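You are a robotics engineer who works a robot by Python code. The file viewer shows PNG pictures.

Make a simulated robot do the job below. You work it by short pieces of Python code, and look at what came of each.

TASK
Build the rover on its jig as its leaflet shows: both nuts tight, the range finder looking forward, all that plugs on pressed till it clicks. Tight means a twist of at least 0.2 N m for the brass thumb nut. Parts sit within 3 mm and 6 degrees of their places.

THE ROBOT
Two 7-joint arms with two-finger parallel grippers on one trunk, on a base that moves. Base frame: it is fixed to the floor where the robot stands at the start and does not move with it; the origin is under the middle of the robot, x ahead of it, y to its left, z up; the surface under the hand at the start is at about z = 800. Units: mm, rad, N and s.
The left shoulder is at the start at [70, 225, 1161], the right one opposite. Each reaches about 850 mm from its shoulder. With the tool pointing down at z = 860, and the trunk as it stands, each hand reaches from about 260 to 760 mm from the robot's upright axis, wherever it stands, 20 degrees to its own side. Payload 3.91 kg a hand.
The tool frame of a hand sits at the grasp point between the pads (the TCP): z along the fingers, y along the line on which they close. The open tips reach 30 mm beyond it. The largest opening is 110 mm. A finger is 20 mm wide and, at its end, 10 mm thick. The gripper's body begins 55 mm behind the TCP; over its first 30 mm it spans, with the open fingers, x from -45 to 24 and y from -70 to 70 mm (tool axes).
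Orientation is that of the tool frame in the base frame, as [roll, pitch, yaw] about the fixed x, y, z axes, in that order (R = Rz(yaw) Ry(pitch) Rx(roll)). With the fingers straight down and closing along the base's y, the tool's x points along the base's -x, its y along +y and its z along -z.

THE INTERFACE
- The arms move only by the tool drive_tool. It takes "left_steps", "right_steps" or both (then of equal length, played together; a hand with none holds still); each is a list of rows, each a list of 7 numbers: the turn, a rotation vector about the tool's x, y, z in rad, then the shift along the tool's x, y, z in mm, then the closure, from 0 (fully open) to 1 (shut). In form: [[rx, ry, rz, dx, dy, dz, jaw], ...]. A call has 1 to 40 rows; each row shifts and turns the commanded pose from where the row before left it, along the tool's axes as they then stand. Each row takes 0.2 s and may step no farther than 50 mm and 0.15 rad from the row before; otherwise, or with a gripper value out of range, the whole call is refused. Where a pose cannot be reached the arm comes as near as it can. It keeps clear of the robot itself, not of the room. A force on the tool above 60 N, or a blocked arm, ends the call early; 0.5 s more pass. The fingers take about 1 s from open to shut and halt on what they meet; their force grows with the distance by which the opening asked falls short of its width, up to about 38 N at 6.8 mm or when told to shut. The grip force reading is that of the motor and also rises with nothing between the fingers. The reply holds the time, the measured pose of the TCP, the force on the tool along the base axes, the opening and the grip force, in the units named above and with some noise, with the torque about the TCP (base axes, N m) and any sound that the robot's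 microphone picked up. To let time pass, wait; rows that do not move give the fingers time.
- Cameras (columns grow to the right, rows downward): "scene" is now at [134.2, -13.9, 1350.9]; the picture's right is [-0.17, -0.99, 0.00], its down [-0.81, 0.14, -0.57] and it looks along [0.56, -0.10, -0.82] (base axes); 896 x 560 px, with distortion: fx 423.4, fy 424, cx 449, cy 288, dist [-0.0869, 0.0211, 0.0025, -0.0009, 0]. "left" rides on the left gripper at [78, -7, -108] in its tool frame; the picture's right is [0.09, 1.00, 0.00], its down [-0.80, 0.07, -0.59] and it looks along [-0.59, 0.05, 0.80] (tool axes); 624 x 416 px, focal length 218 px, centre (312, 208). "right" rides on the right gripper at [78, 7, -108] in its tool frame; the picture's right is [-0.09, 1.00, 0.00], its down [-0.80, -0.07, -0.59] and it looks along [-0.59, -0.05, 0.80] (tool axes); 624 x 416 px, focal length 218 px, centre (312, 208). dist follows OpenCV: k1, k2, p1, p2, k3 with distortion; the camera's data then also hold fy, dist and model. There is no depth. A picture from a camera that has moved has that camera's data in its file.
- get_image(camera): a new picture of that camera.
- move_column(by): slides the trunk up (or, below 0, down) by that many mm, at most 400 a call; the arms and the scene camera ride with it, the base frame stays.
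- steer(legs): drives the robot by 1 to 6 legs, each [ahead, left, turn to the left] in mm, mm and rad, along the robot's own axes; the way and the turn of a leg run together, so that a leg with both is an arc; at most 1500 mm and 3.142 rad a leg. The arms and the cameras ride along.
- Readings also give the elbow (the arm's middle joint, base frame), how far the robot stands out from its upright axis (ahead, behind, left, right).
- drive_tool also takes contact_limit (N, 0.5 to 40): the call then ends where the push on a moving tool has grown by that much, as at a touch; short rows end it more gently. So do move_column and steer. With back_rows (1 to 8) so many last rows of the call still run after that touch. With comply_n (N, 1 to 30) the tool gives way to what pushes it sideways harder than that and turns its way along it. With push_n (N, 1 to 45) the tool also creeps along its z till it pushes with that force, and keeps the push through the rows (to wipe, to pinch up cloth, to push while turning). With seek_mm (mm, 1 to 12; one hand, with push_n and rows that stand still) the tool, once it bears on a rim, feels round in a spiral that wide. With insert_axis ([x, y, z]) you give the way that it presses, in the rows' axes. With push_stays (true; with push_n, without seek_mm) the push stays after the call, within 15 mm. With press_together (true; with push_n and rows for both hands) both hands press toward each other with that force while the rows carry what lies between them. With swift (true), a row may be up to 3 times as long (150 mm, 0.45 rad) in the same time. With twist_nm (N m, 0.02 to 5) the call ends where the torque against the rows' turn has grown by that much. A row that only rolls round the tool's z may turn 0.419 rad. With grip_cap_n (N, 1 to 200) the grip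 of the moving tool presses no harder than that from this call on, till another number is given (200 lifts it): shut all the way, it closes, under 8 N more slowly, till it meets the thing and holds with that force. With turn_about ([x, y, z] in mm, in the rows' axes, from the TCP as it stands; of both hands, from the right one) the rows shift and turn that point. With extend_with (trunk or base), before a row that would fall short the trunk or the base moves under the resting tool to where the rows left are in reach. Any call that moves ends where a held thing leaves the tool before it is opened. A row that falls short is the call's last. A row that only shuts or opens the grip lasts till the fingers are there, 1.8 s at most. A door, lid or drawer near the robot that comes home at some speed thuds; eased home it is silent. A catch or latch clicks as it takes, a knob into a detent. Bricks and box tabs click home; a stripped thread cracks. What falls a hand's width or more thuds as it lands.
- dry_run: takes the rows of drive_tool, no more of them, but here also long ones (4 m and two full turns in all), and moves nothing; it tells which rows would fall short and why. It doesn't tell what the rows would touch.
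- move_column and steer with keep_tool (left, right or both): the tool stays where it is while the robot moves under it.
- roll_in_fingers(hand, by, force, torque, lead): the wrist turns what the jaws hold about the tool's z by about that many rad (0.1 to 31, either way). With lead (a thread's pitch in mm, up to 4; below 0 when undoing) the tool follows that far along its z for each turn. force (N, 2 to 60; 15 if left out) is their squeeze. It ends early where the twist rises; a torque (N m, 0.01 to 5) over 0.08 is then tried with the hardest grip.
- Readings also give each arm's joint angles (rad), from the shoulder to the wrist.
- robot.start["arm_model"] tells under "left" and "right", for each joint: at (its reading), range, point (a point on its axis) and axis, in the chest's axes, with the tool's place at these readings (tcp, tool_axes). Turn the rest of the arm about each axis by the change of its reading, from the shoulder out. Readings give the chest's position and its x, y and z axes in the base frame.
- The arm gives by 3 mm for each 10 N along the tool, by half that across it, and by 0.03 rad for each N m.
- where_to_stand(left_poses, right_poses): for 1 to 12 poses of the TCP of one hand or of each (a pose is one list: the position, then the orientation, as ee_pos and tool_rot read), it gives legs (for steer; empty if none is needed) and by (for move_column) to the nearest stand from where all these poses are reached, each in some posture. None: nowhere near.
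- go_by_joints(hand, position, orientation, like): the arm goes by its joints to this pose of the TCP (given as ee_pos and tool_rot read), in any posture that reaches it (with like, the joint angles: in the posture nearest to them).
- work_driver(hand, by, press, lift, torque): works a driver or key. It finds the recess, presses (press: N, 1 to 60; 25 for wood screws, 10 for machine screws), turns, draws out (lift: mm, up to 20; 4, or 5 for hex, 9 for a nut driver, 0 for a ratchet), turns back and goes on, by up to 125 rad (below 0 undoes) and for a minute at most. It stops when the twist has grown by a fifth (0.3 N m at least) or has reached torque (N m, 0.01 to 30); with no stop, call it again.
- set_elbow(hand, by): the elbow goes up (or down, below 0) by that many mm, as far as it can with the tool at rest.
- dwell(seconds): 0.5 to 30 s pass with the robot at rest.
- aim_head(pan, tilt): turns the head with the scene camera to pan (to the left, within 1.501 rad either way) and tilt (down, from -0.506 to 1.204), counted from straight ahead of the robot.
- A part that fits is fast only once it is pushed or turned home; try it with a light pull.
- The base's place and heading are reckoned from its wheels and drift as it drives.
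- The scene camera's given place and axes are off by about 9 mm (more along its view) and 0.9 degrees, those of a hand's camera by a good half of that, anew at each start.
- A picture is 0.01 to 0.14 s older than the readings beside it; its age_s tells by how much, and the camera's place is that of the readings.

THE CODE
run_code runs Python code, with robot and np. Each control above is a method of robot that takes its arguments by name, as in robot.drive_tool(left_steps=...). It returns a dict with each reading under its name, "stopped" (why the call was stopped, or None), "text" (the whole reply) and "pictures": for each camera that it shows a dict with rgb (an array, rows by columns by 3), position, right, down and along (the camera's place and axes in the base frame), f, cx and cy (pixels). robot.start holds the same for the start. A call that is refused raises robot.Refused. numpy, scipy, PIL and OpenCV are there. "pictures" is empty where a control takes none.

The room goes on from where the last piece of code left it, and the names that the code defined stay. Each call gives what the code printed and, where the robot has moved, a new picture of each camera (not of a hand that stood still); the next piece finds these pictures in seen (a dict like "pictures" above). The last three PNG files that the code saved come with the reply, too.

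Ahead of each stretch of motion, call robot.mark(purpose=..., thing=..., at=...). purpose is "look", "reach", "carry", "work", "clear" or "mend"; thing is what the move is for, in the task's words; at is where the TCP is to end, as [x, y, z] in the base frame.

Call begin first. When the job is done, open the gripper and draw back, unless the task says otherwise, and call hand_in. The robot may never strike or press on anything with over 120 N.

Request:
begin()

```text
The code runs in /workdir/runs/start0.
t: 0.0
left_ee_pos: [572.5, 212.9, 1124.1]
left_tool_rot: [3.141, -0.001, 3.14]
left_wrist_force: [0.4, -0.6, 0.9]
left_ft_torque: [0.01, -0.01, -0.02]
left_finger_gap: 110.0
left_grasp_force: 0.0
left_joint angles: [2.395, 0.283, -2.395, 1.18, -1.461, 0.906, 2.178]
left_elbow: [277.7, 295.0, 1368.1]
right_ee_pos: [459.0, -227.4, 1138.1]
right_tool_rot: [3.139, -0.001, -3.141]
right_wrist_force: [-0.1, 0.4, 1.0]
right_ft_torque: [0.02, 0.02, 0.01]
right_finger_gap: 110.1
right_grasp_force: 0.1
right_joint angles: [-0.468, 2.552, 0.827, 1.744, -1.463, 0.833, 2.426]
right_elbow: [200.2, -379.2, 1385.0]
trunk travel left (down, up): [-656.0, 284.0]
robot x, y, heading: [1.7, 2.5, -0.001]
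stands out: [624.0, 265.0, 375.0, 460.0]
chest position: [4.8, 0.2, 1160.5]
chest axes: [[1.0, 0.0, -0.0043], [0.0, 1.0, 0.0003], [0.0043, -0.0003, 1.0]]
head pan, tilt: [-0.169, 0.958]
at 0 s; pictures: scene, right, left
```

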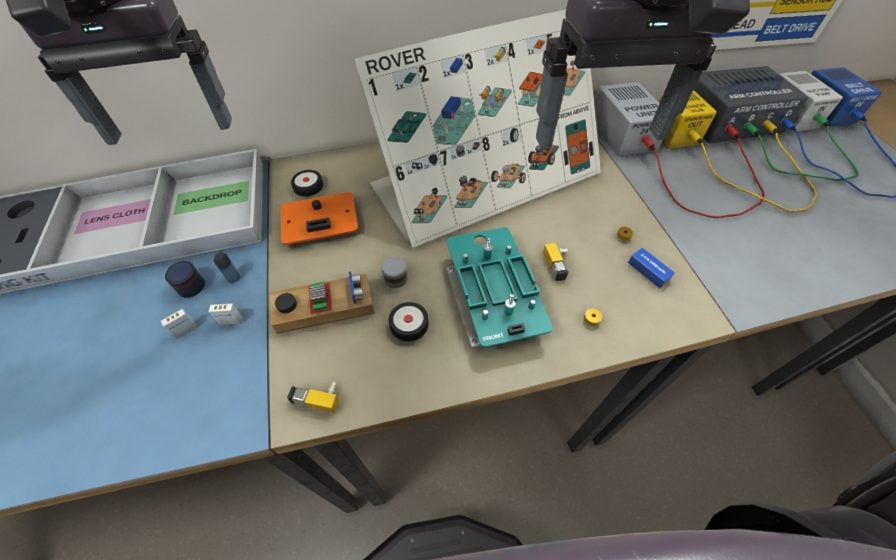

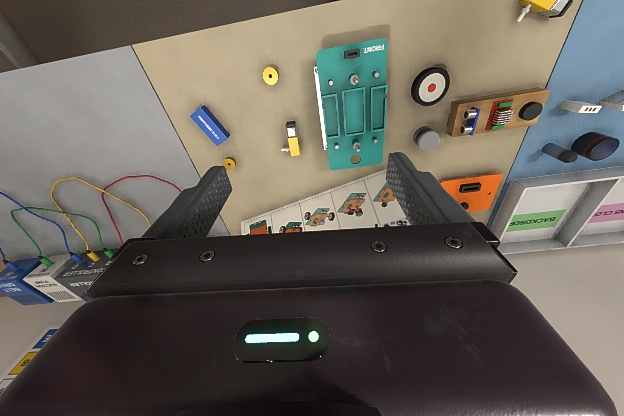

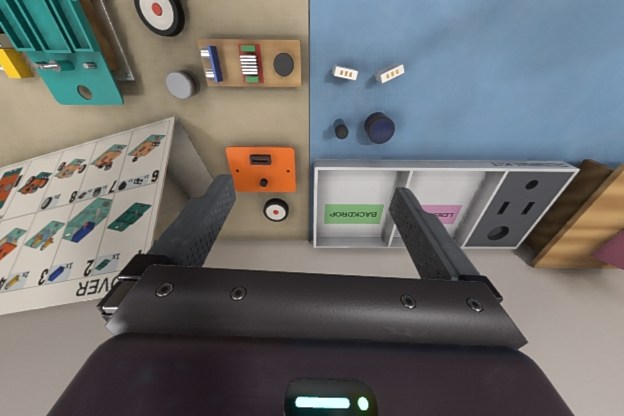

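```python
from PIL import Image
import cv2
print(robot.start.keys())
print(robot.start['arm_model'])
p=robot.get_image(camera='scene')
print(p.keys()); print({k:v for k,v in p['pictures']['scene'].items() if k!='rgb'})
S0=p['pictures']['scene']
def crop(pic,box,s,name):
    im=Image.fromarray(pic['rgb'] if isinstance(pic,dict) else pic).crop(box)
    im=im.resize((int(im.width*s),int(im.height*s)),Image.LANCZOS); im.save(name)
crop(S0,(350,0,620,250),5,'a.png')
crop(S0,(260,150,480,430),4,'b.png')
crop(S0,(430,200,700,360),5,'c.png')
```

```text
dict_keys(['stopped', 'text', 't', 'left_ee_pos', 'left_tool_rot', 'left_wrist_force', 'left_ft_torque', 'left_finger_gap', 'left_grasp_force', 'left_joint angles', 'left_elbow', 'right_ee_pos', 'right_tool_rot', 'right_wrist_force', 'right_ft_torque', 'right_finger_gap', 'right_grasp_force', 'right_joint angles', 'right_elbow', 'trunk travel left (down, up)', 'robot x, y, heading', 'stands out', 'chest position', 'chest axes', 'head pan, tilt', 'pictures', 'arm_model'])
{'left': {'at': [2.39442, 0.28274, -2.39494, 1.18019, -1.46102, 0.906, 2.17817], 'range': [[-1.15192, 2.96706], [-0.40143, 2.56563], [-2.56563, 2.56563], [0.03491, 2.51327], [-1.46608, 1.46608], [-2.00713, 2.00713], [-3.00197, 3.00197]], 'point': [[65.1, 155.3, 0.4], [65.1, 225.3, 0.4], [123.5, 250.5, 64.1], [273.3, 296.1, 205.4], [526.9, 164.6, 204.0], [561.0, 213.0, 158.0], [561.4, 213.0, 103.0]], 'axis': [[0.0, -1.0, 0.0003], [-0.7365, 0.0002, 0.6764], [-0.6495, -0.2792, -0.7072], [0.3618, 0.7046, -0.6105], [-0.346, -0.5065, -0.7897], [-0.8209, 0.5711, -0.0066], [-0.0079, 0.0002, 1.0]], 'slides': [False, False, False, False, False, False, False], 'tcp': [562.5, 213.0, -32.0], 'tool_axes': [[-1.0, 0.0004, -0.0079], [0.0004, 1.0, -0.0002], [0.0079, -0.0002, -1.0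]]}, 'right': {'at': [-0.46757, 2.5515, 0.82711, 1.74376, -1.46328, 0.83182, 2.42566], 'range': [[-1.15192, 2.96706], [-0.40143, 2.56563], [-2.56563, 2.56563], [0.03491, 2.51327], [-1.46608, 1.46608], [-2.00713, 2.00713], [-3.00197, 3.00197]], 'point': [[65.1, -154.7, 0.5], [65.1, -224.7, 0.5], [98.5, -274.7, 67.5], [192.2, -379.3, 224.9], [405.5, -189.2, 221.1], [447.8, -225.5, 171.0], [448.2, -225.5, 116.0]], 'axis': [[0.0, -1.0, 0.0003], [-0.8946, 0.0001, 0.4469], [0.3713, -0.5562, 0.7435], [-0.49, 0.5627, 0.6657], [0.5014, -0.4427, 0.7433], [0.6563, 0.7545, 0.0066], [0.009, 0.0009, -1.0]], 'slides': [False, False, False, False, False, False, False], 'tcp': [449.5, -225.4, -19.0], 'tool_axes': [[-1.0, -0.0001, -0.009], [-0.0001, 1.0, 0.0009], [0.009, 0.0009, -1.0]]}}
dict_keys(['stopped', 'text', 'taken', 'pictures'])
{'position': array([ 134.2,  -13.9, 1350.9]), 'right': array([-1.693e-01, -9.856e-01,  4.000e-04]), 'down': array([-0.8085,  0.1387, -0.5719]), 'along': array([ 0.5636, -0.0972, -0.8203]), 'f': 423.4, 'cx': 449.0, 'cy': 288.0, 'fy': 424.0, 'dist': array([-0.0869,  0.0211,  0.0025, -0.0009,  0.    ]), 'model': 'radial', 'age_s': 0.034}
at 0 s; pictures: a.png, b.png, c.png
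```

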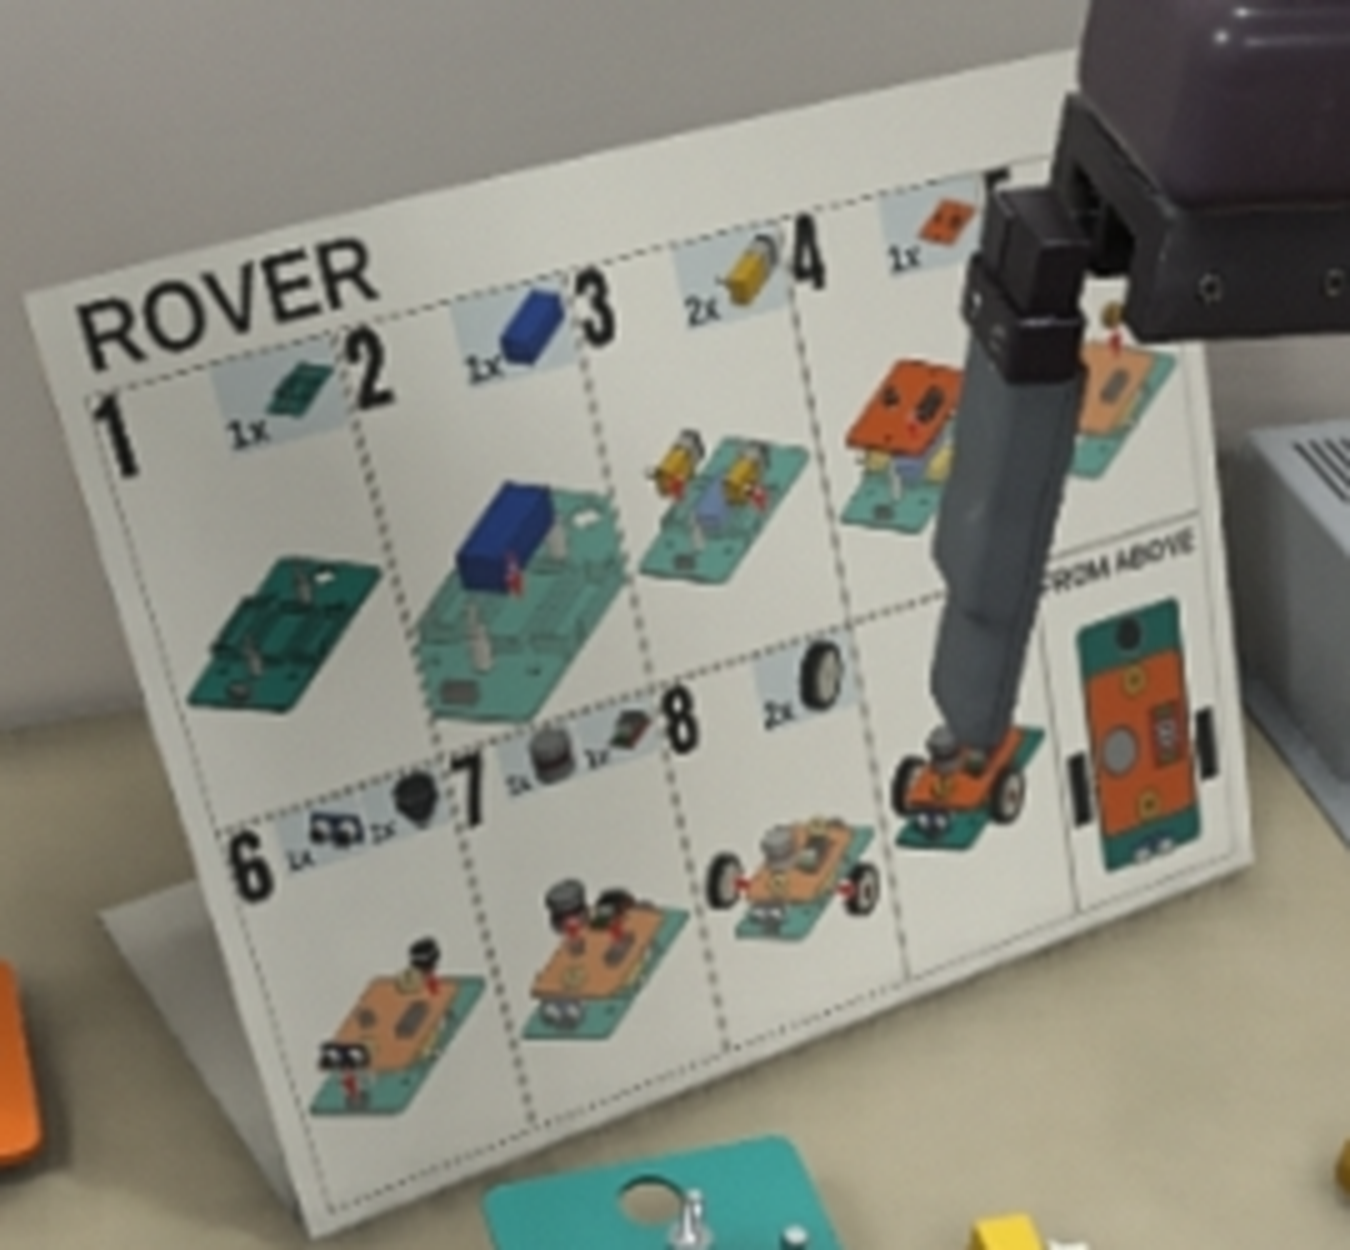

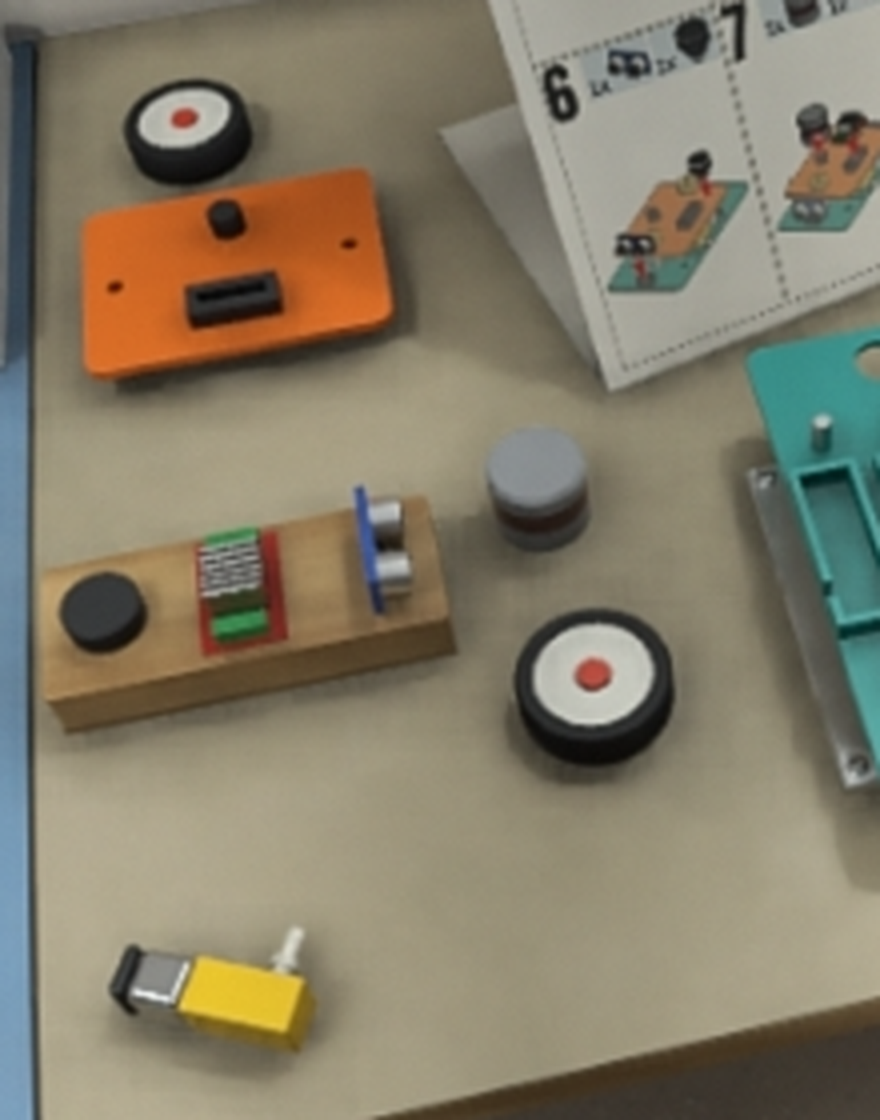

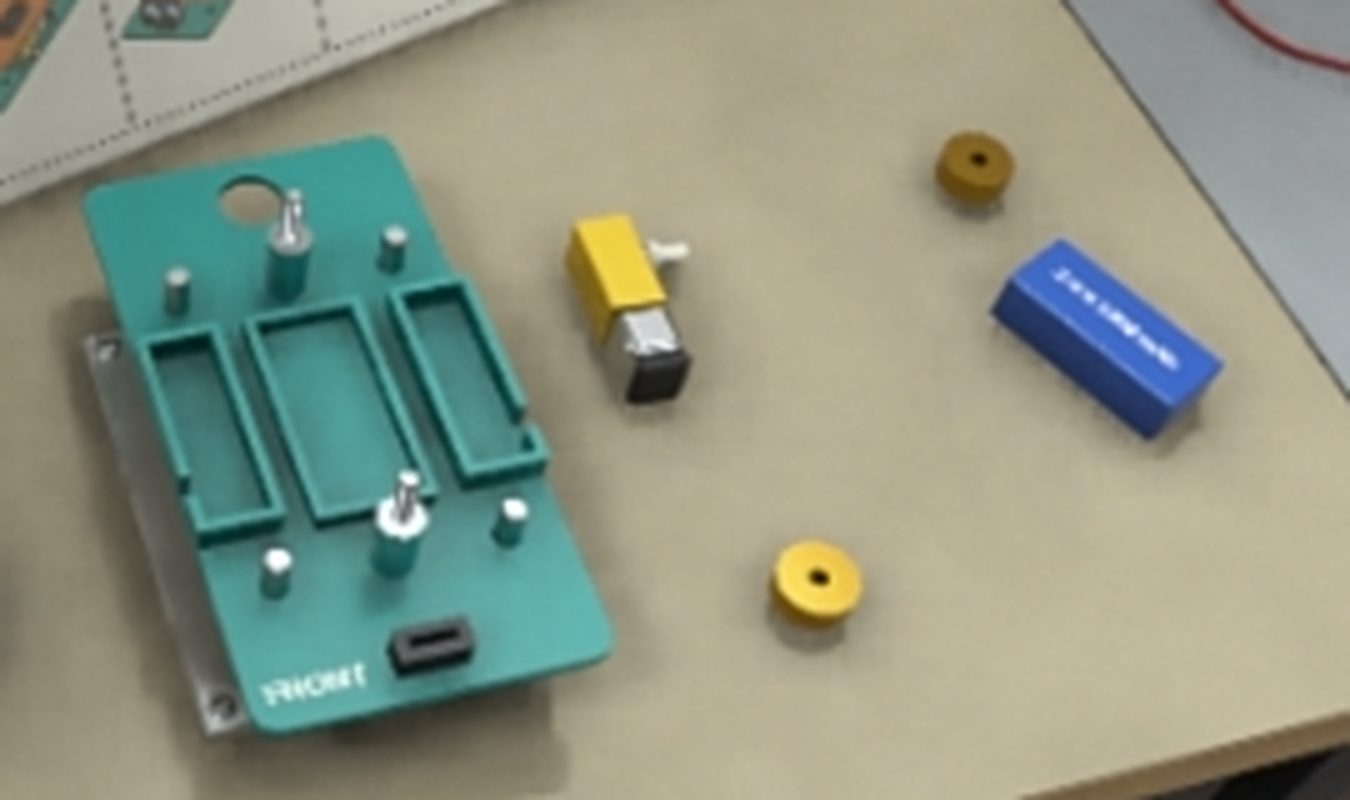

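```python
from scipy.spatial.transform import Rotation as Rot
def grab(cam,n=1):
    acc=None
    for i in range(n):
        p=robot.get_image(camera=cam)['pictures'][cam]
        acc=p['rgb'].astype(np.float32) if acc is None else acc+p['rgb']
    p=dict(p); p['rgb']=np.clip(acc/n+0.5,0,255).astype(np.uint8); return p
def ray(p,u,v):
    fy=p.get('fy',p['f'])
    if 'dist' in p and p['dist'] is not None:
        K=np.array([[p['f'],0,p['cx']],[0,fy,p['cy']],[0,0,1.]])
        xy=cv2.undistortPointsIter(np.array([[[u,v]]],float),K,np.array(p['dist'],float),None,None,(3,50,1e-9))[0,0]
    else: xy=[(u-p['cx'])/p['f'],(v-p['cy'])/fy]
    d=np.array(p['right'])*xy[0]+np.array(p['down'])*xy[1]+np.array(p['along'])
    return np.array(p['position'],float),d/np.linalg.norm(d)
def onz(p,u,v,z):
    o,d=ray(p,u,v); return o+d*(z-o[2])/d[2]
def proj(p,X):
    X=np.atleast_2d(np.array(X,float))-np.array(p['position'])
    x=X@np.array(p['right']);y=X@np.array(p['down']);z=X@np.array(p['along'])
    x=x/z;y=y/z
    if 'dist' in p and p['dist'] is not None:
        k1,k2,p1,p2,k3=p['dist'];r2=x*x+y*y;c=1+k1*r2+k2*r2*r2+k3*r2**3
        x,y=x*c+2*p1*x*y+p2*(r2+2*x*x),y*c+p1*(r2+2*y*y)+2*p2*x*y
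    return np.c_[p['cx']+p['f']*x,p['cy']+p.get('fy',p['f'])*y]
def tri(obs):
    A=np.zeros((3,3));b=np.zeros(3)
    rs=[ray(p,u,v) for p,u,v in obs]
    for o,d in rs:
        M=np.eye(3)-np.outer(d,d);A+=M;b+=M@o
    X=np.linalg.solve(A,b)
    return X,[round(float(np.linalg.norm(np.cross(X-o,d))),1) for o,d in rs]
np.set_printoptions(precision=3,suppress=True,linewidth=150)
S0=grab('scene',6);R0=grab('right',6);L0=grab('left',6)
print({k:v for k,v in R0.items() if k!='rgb'})
print({k:v for k,v in L0.items() if k!='rgb'})
crop(R0,(180,20,420,240),5,'a.png')
crop(R0,(400,0,624,220),5,'b.png')
crop(L0,(0,0,320,320),4,'c.png')
```

```text
{'position': array([ 379.5, -220.1, 1247. ]), 'right': array([0.086, 0.996, 0.001]), 'down': array([ 0.8  , -0.07 ,  0.596]), 'along': array([ 0.594, -0.05 , -0.803]), 'f': 218.2, 'cx': 312.0, 'cy': 208.0, 'age_s': 0.026}
{'position': array([ 493.3,  205.9, 1232.9]), 'right': array([-0.086,  0.996,  0.   ]), 'down': array([0.802, 0.07 , 0.594]), 'along': array([ 0.592,  0.051, -0.805]), 'f': 218.2, 'cx': 312.0, 'cy': 208.0, 'age_s': 0.046}
at 0 s; pictures: a.png, b.png, c.png
```

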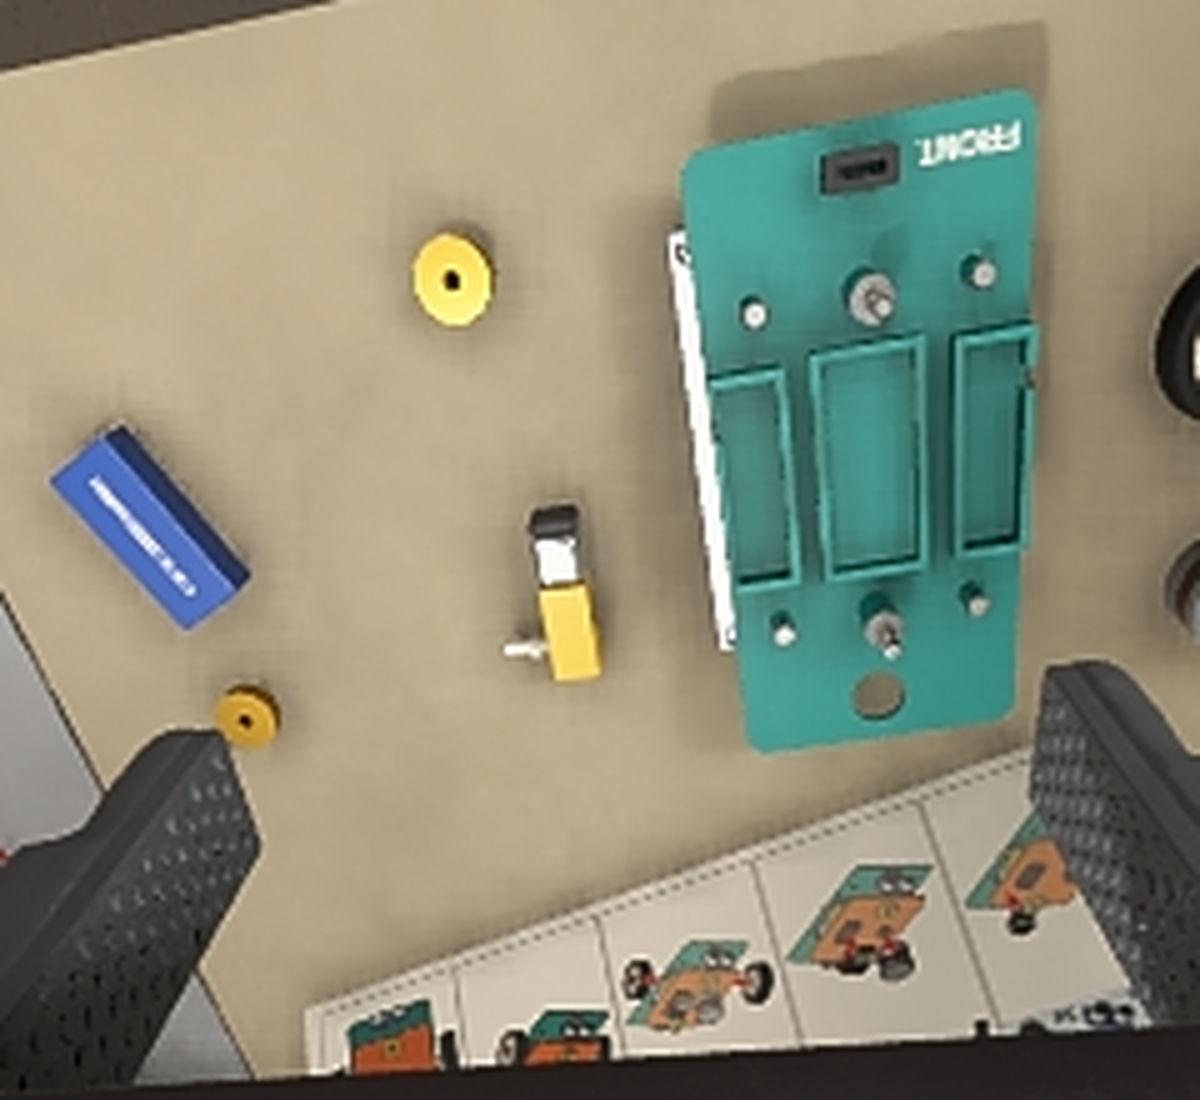

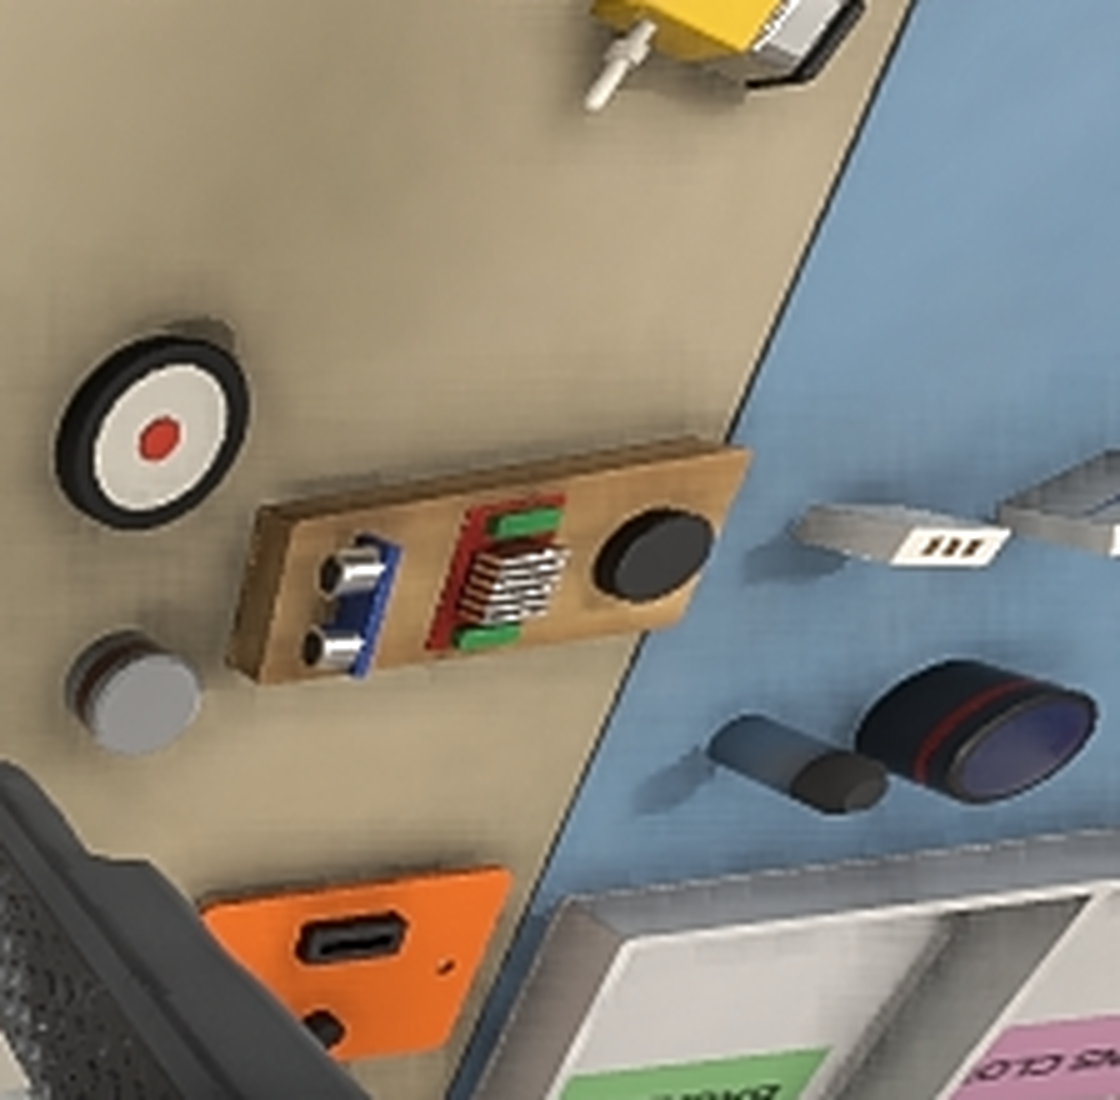

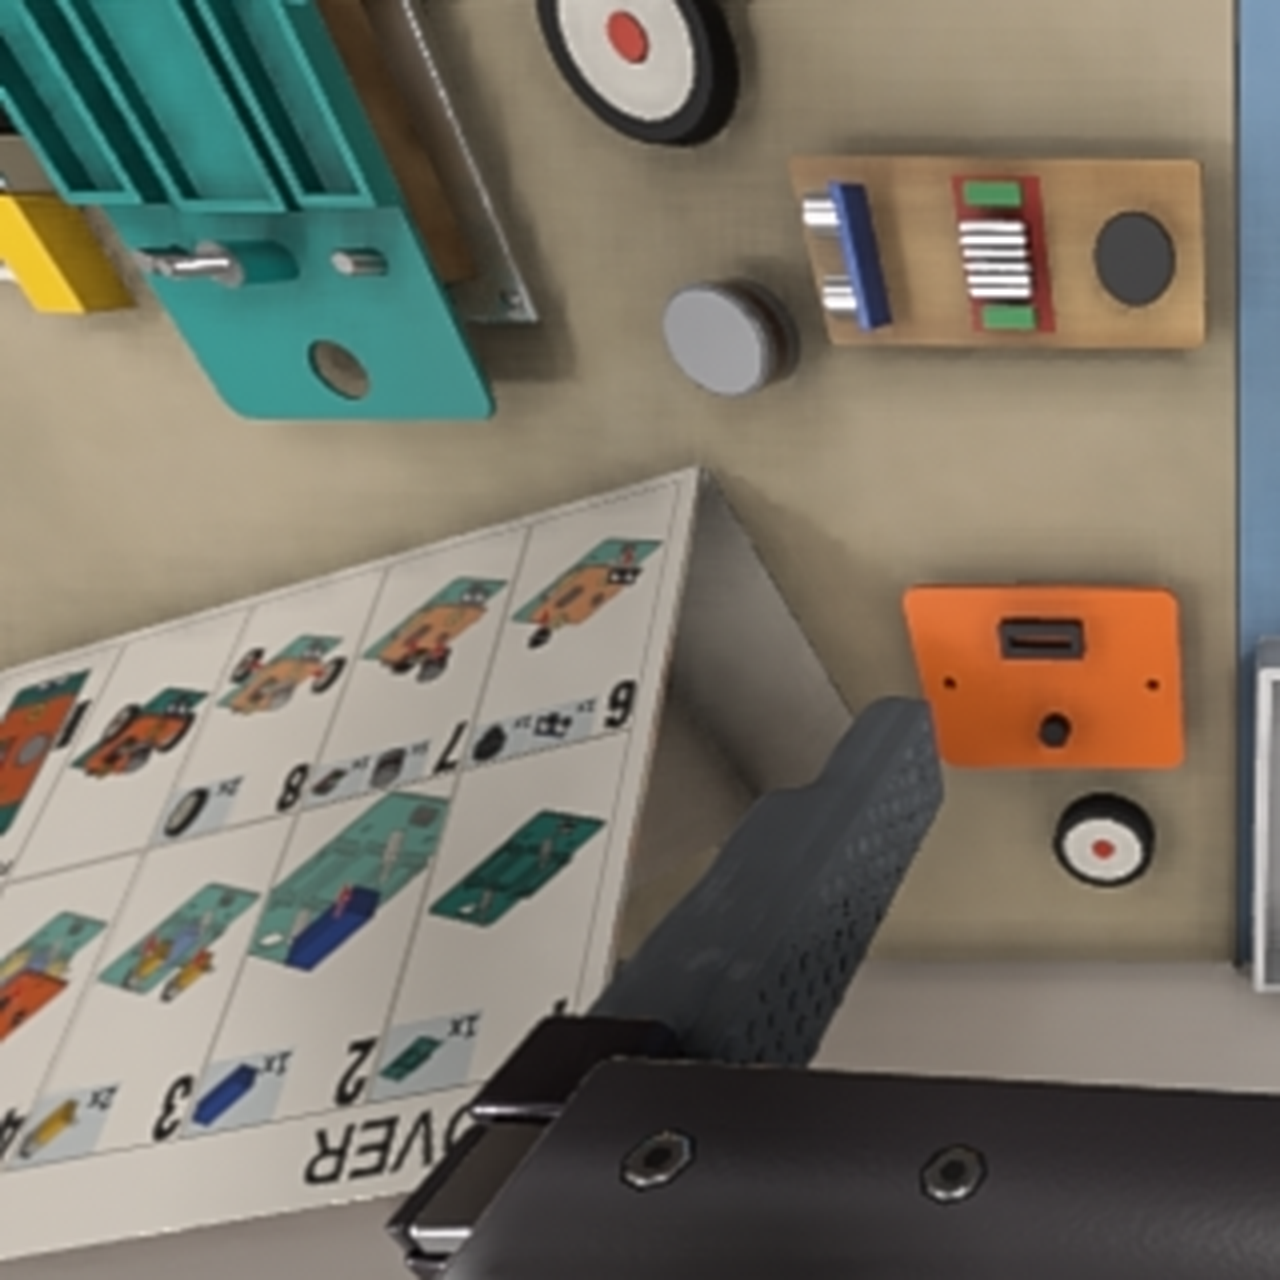

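```python
sc=lambda x,y:(S0,430+x/5,200+y/5)
sb=lambda x,y:(S0,260+x/4,150+y/4)
sa=lambda x,y:(S0,350+x/5,0+y/5)
ra=lambda x,y:(R0,180+x/5,20+y/5)
rb=lambda x,y:(R0,400+x/5,y/5)
lc=lambda x,y:(L0,x/4,y/4)
F={'nutA':[sc(820,577),ra(453,280)],'nutB':[sc(979,159),ra(244,721)],
'wheel1':[sb(594,673),rb(159,437),lc(628,37)],'wheel2':[sb(184,117),lc(1103,849)],
'hole':[sc(252,200),ra(879,694),lc(339,368)],
'studF':[sc(408,481),ra(881,305)],'studR':[sc(294,196),ra(892,650),lc(160,266)],
'socket':[sc(432,638),ra(861,168)],
'pinFL':[sc(277,560),ra(984,273)],'pinFR':[sc(514,510),ra(755,314)],
'pinRL':[sc(178,276),ra(978,603),lc(343,261)],'pinRR':[sc(394,235),ra(785,633)],
'lidar':[sb(537,467),rb(145,705),lc(716,338)],
'caster':[sb(103,605),rb(660,555),lc(1134,257)],
'deckholeL':[sb(114,287),rb(446,967),lc(1153,684)],'deckholeR':[sb(349,243),lc(949,682)],
'bat1':[sc(1061,238),ra(188,630)],'bat2':[sc(1222,365),ra(51,481)],'bat3':[sc(1172,410),ra(104,433)],'bat4':[sc(1010,279),ra(237,589)],
'leafBL':[sa(312,1238),lc(700,467)],'leafBR':[sa(1254,860),ra(307,1008)],
'motR_a':[sc(574,220),ra(600,677)],'motR_b':[sc(625,214),ra(555,682)],'motR_c':[sc(666,300),ra(540,590)],'motR_d':[sc(610,308),ra(585,585)],'motR_shaft':[sc(688,250),ra(505,651)],
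'motL_shaft':[sb(297,931),rb(591,107)],
}
for k,o in F.items(): print(k,*tri(o))
for u,v in [(271,450),(735,335),(268,158),(355,59),(290,390),(338,400)]: print(onz(S0,u,v,800))
```

```text
nutA [ 417.68  -290.13   808.292] [5.2, 5.2]
nutB [ 576.021 -415.623  801.255] [6.3, 6.3]
wheel1 [462.06  -13.828 812.539] [4.5, 6.2, 8.5]
wheel2 [822.164 149.85  803.905] [7.2, 7.2]
hole [ 574.845 -146.25   837.374] [5.9, 6.6, 10.0]
studF [ 429.585 -154.517  875.551] [4.6, 4.6]
studR [ 538.242 -149.363  880.711] [7.1, 6.3, 10.3]
socket [ 396.746 -156.701  846.701] [4.8, 4.8]
pinFL [ 426.538 -118.886  849.987] [4.1, 4.1]
pinFR [ 432.022 -189.884  848.613] [4.7, 4.7]
pinRL [ 535.278 -113.709  852.164] [5.7, 6.8, 9.7]
pinRR [ 540.039 -182.372  843.849] [4.3, 4.3]
lidar [554.449  -2.063 823.367] [4.5, 5.1, 8.4]
caster [512.435 166.535 827.729] [1.9, 5.3, 6.7]
deckholeL [702.431 177.674 808.433] [4.3, 4.6, 8.7]
deckholeR [713.33   70.309 808.711] [7.1, 7.1]
bat1 [ 529.258 -421.058  812.29 ] [5.8, 5.8]
bat2 [ 467.231 -448.928  817.255] [6.3, 6.3]
bat3 [ 452.922 -423.152  817.435] [6.1, 6.1]
bat4 [ 514.752 -395.616  812.443] [6.0, 6.0]
leafBL [616.21  -36.841 797.013] [7.6, 7.6]
leafBR [ 757.618 -445.61   781.313] [5.3, 5.3]
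motR_a [ 567.591 -257.965  805.515] [4.7, 4.7]
motR_b [ 569.23  -277.575  803.139] [4.9, 4.9]
motR_c [ 527.259 -277.118  808.268] [4.9, 4.9]
motR_d [ 527.757 -258.556  806.664] [5.4, 5.4]
motR_shaft [ 556.31  -297.906  795.633] [4.9, 4.9]
motL_shaft [377.777 101.33  806.426] [2.1, 2.1]
[303.394 187.336 800.   ]
[ 353.4   -496.134  800.   ]
[901.948 236.171 800.   ]
[1292.972   42.046  800.   ]
[381.618 165.275 800.   ]
[356.74   99.723 800.   ]
at 0 s; pictures: none, as the robot has not moved
```

```python
ST=dict(robot.start)
def upd(r):
    for k,v in r.items():
        if k not in('pictures',): ST[k]=v
    return r
def pose(h): return np.array(ST[h+'_ee_pos'],float),Rot.from_euler('xyz',ST[h+'_tool_rot']).as_matrix()
def Rz(d): return Rot.from_euler('z',d,degrees=True).as_matrix()
def Ry(d): return Rot.from_euler('y',d,degrees=True).as_matrix()
def Rx(d): return Rot.from_euler('x',d,degrees=True).as_matrix()
def Rd(yaw,tilt=0): return Rz(yaw)@np.diag([-1.,1,-1])@Ry(tilt)
JAW={'left':0.,'right':0.}
def g2j(g): return float(np.clip(1-g/110.,0,1))
def path(p0,R0_,wps,vmax=42,wmax=0.135,blend=25,nmin=3):
    # wps: list of (p,R); rounded corners, eased timing
    P=[np.array(p0,float)]+[np.array(w[0],float) for w in wps]; Rs=[R0_]+[w[1] for w in wps]
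    dp=[];dr=[]
    for i in range(len(wps)):
        d=P[i+1]-P[i]; r=Rot.from_matrix(Rs[i+1]@Rs[i].T).as_rotvec()
        L=max(np.linalg.norm(d),np.linalg.norm(r)*vmax/wmax); n=max(1,int(np.ceil(L*2)))
        for k in range(1,n+1): dp.append(P[i]+d*k/n); dr.append((Rot.from_rotvec(r*k/n)*Rot.from_matrix(Rs[i])).as_quat())
    X=np.array([P[0]]+dp);Q=np.array([Rot.from_matrix(Rs[0]).as_quat()]+dr)
    for i in range(1,len(Q)):
        if Q[i]@Q[i-1]<0: Q[i]=-Q[i]
    N=len(X);Xs=X.copy();Qs=Q.copy()
    if len(wps)>1:
        for i in range(N):
            w=min(int(blend*2),i,N-1-i); Xs[i]=X[i-w:i+w+1].mean(0);Qs[i]=Q[i-w:i+w+1].mean(0)
    L=(N-1)/2; n=nmin
    while True:
        k=np.arange(n)+0.5; v=np.minimum(1,np.minimum(k/2.0,(n-k)/3.0))
        if L*v.max()/v.sum()<=vmax and L*v[0]/v.sum()<=vmax*0.3: break
        n+=1
    s=np.cumsum(v)/v.sum()*(N-1); out=[]
    for si in s:
        i=min(int(si),N-2);f=si-i
        out.append((Xs[i]*(1-f)+Xs[i+1]*f,Rot.from_quat(Qs[i]*(1-f)+Qs[i+1]*f).as_matrix()))
    return out
def rows_of(p,R,poses,j0,j1,jspan=(0,0.7)):
    rows=[];n=len(poses)
    for i,(q,Q) in enumerate(poses):
        f=np.clip(((i+1)/n-jspan[0])/(jspan[1]-jspan[0]),0,1)
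        rows.append([*map(float,Rot.from_matrix(R.T@Q).as_rotvec()),*map(float,R.T@(q-p)),float(j0+(j1-j0)*f)]);p,R=q,Q
    return rows
def plan(h,wps,gap=None,jspan=(0,0.7),**kw):
    p,R=pose(h); j1=JAW[h] if gap is None else g2j(gap)
    return rows_of(p,R,path(p,R,wps,**kw),JAW[h],j1,jspan)
def show(h,r=None):
    p,R=pose(h)
    print(h,'t',ST['t'],'p',p,'rot',ST[h+'_tool_rot'],'F',ST[h+'_wrist_force'],'T',ST[h+'_ft_torque'],'gap',ST[h+'_finger_gap'],'gf',ST[h+'_grasp_force'],'q',ST[h+'_joint angles'],'chest',ST['chest position'])
    if r is not None:
        if r.get('stopped'): print('  STOPPED:',r['stopped'])
        for l in r['text'].split('\n'):
            if not any(l.startswith(k+':') for k in robot.start.keys()): print('  |',l[:400])
def drive(h,rows,quiet=False,**kw):
    for i in range(0,len(rows),40):
        r=upd(robot.drive_tool(**{h+'_steps':rows[i:i+40]},**kw)); JAW[h]=rows[i:i+40][-1][6]
        if r.get('stopped'): break
    if not quiet or r.get('stopped'): show(h,r)
    return r
def go(h,wps,gap=None,jspan=(0,0.7),dk={},**kw): return drive(h,plan(h,wps,gap,jspan,**kw),**dk)
def dry(h,wps):
    p,R=pose(h); r=robot.dry_run(**{h+'_steps':rows_of(p,R,[(np.array(a,float),b) for a,b in wps],JAW[h],JAW[h])}); print(r['text'][:1200]); return r
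dry('right',[([490,-420,960],Rd(24)),([490,-420,835],Rd(24)),([490,-420,940],Rd(24)),([484,-152,940],Rd(3)),([484,-152,880],Rd(3))])
robot.mark(purpose='reach',thing='battery',at=[490,-420,835])
r=go('right',[([484,-400,985],Rd(20))],gap=70)
print(r['text'])
S1=grab('scene',6);R1=grab('right',4);R1['pose']=pose('right')
crop(S1,(480,0,620,220),6,'a.png')
```

```text
right hand would fall short: row 5 (row 5: joint 1, 2 at its end (1 is at the shoulder); short by 32.0 mm and 0.0 rad; another posture of the arm reaches the last pose; with extend_with the robot looks for a place from which the rows are in reach)
right t 3.0 p [ 483.8 -399.   987.2] rot [-3.138, 0.005, -2.789] F [0.2, -0.7, -0.3] T [0.03, 0.02, 0.01] gap 71.7 gf 0.0 q [-0.541, 2.318, 0.34, 1.696, -1.136, 0.567, 1.81] chest [5.5, -1.3, 1160.6]
  | right joints allow a turn about the tool's z of: [1.222, -4.887]
t: 3.0
left_ee_pos: [571.4, 210.7, 1124.2]
left_tool_rot: [3.139, -0.002, 3.14]
left_wrist_force: [0.9, 0.1, 1.1]
left_ft_torque: [0.02, 0.03, -0.03]
left_finger_gap: 110.0
left_grasp_force: 0.0
left_joint angles: [2.395, 0.281, -2.396, 1.178, -1.463, 0.908, 2.176]
left_elbow: [275.9, 295.6, 1365.9]
right_ee_pos: [483.8, -399.0, 987.2]
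right_tool_rot: [-3.138, 0.005, -2.789]
right_wrist_force: [0.2, -0.7, -0.3]
right_ft_torque: [0.03, 0.02, 0.01]
right_finger_gap: 71.7
right_grasp_force: 0.0
right_joint angles: [-0.541, 2.318, 0.34, 1.696, -1.136, 0.567, 1.81]
right_elbow: [198.3, -441.0, 1329.0]
right joints allow a turn about the tool's z of: [1.222, -4.887]
trunk travel left (down, up): [-656.0, 284.0]
robot x, y, heading: [1.7, 2.5, -0.001]
stands out: [624.0, 265.0, 374.0, 520.0]
chest position: [5.5, -1.3, 1160.6]
chest axes: [[1.0, 0.0, -0.0043], [0.0, 1.0, 0.0009], [0.0043, -0.0009, 1.0]]
head pan, tilt: [-0.169, 0.958]
at 3 s; pictures: scene, right, a.png
```

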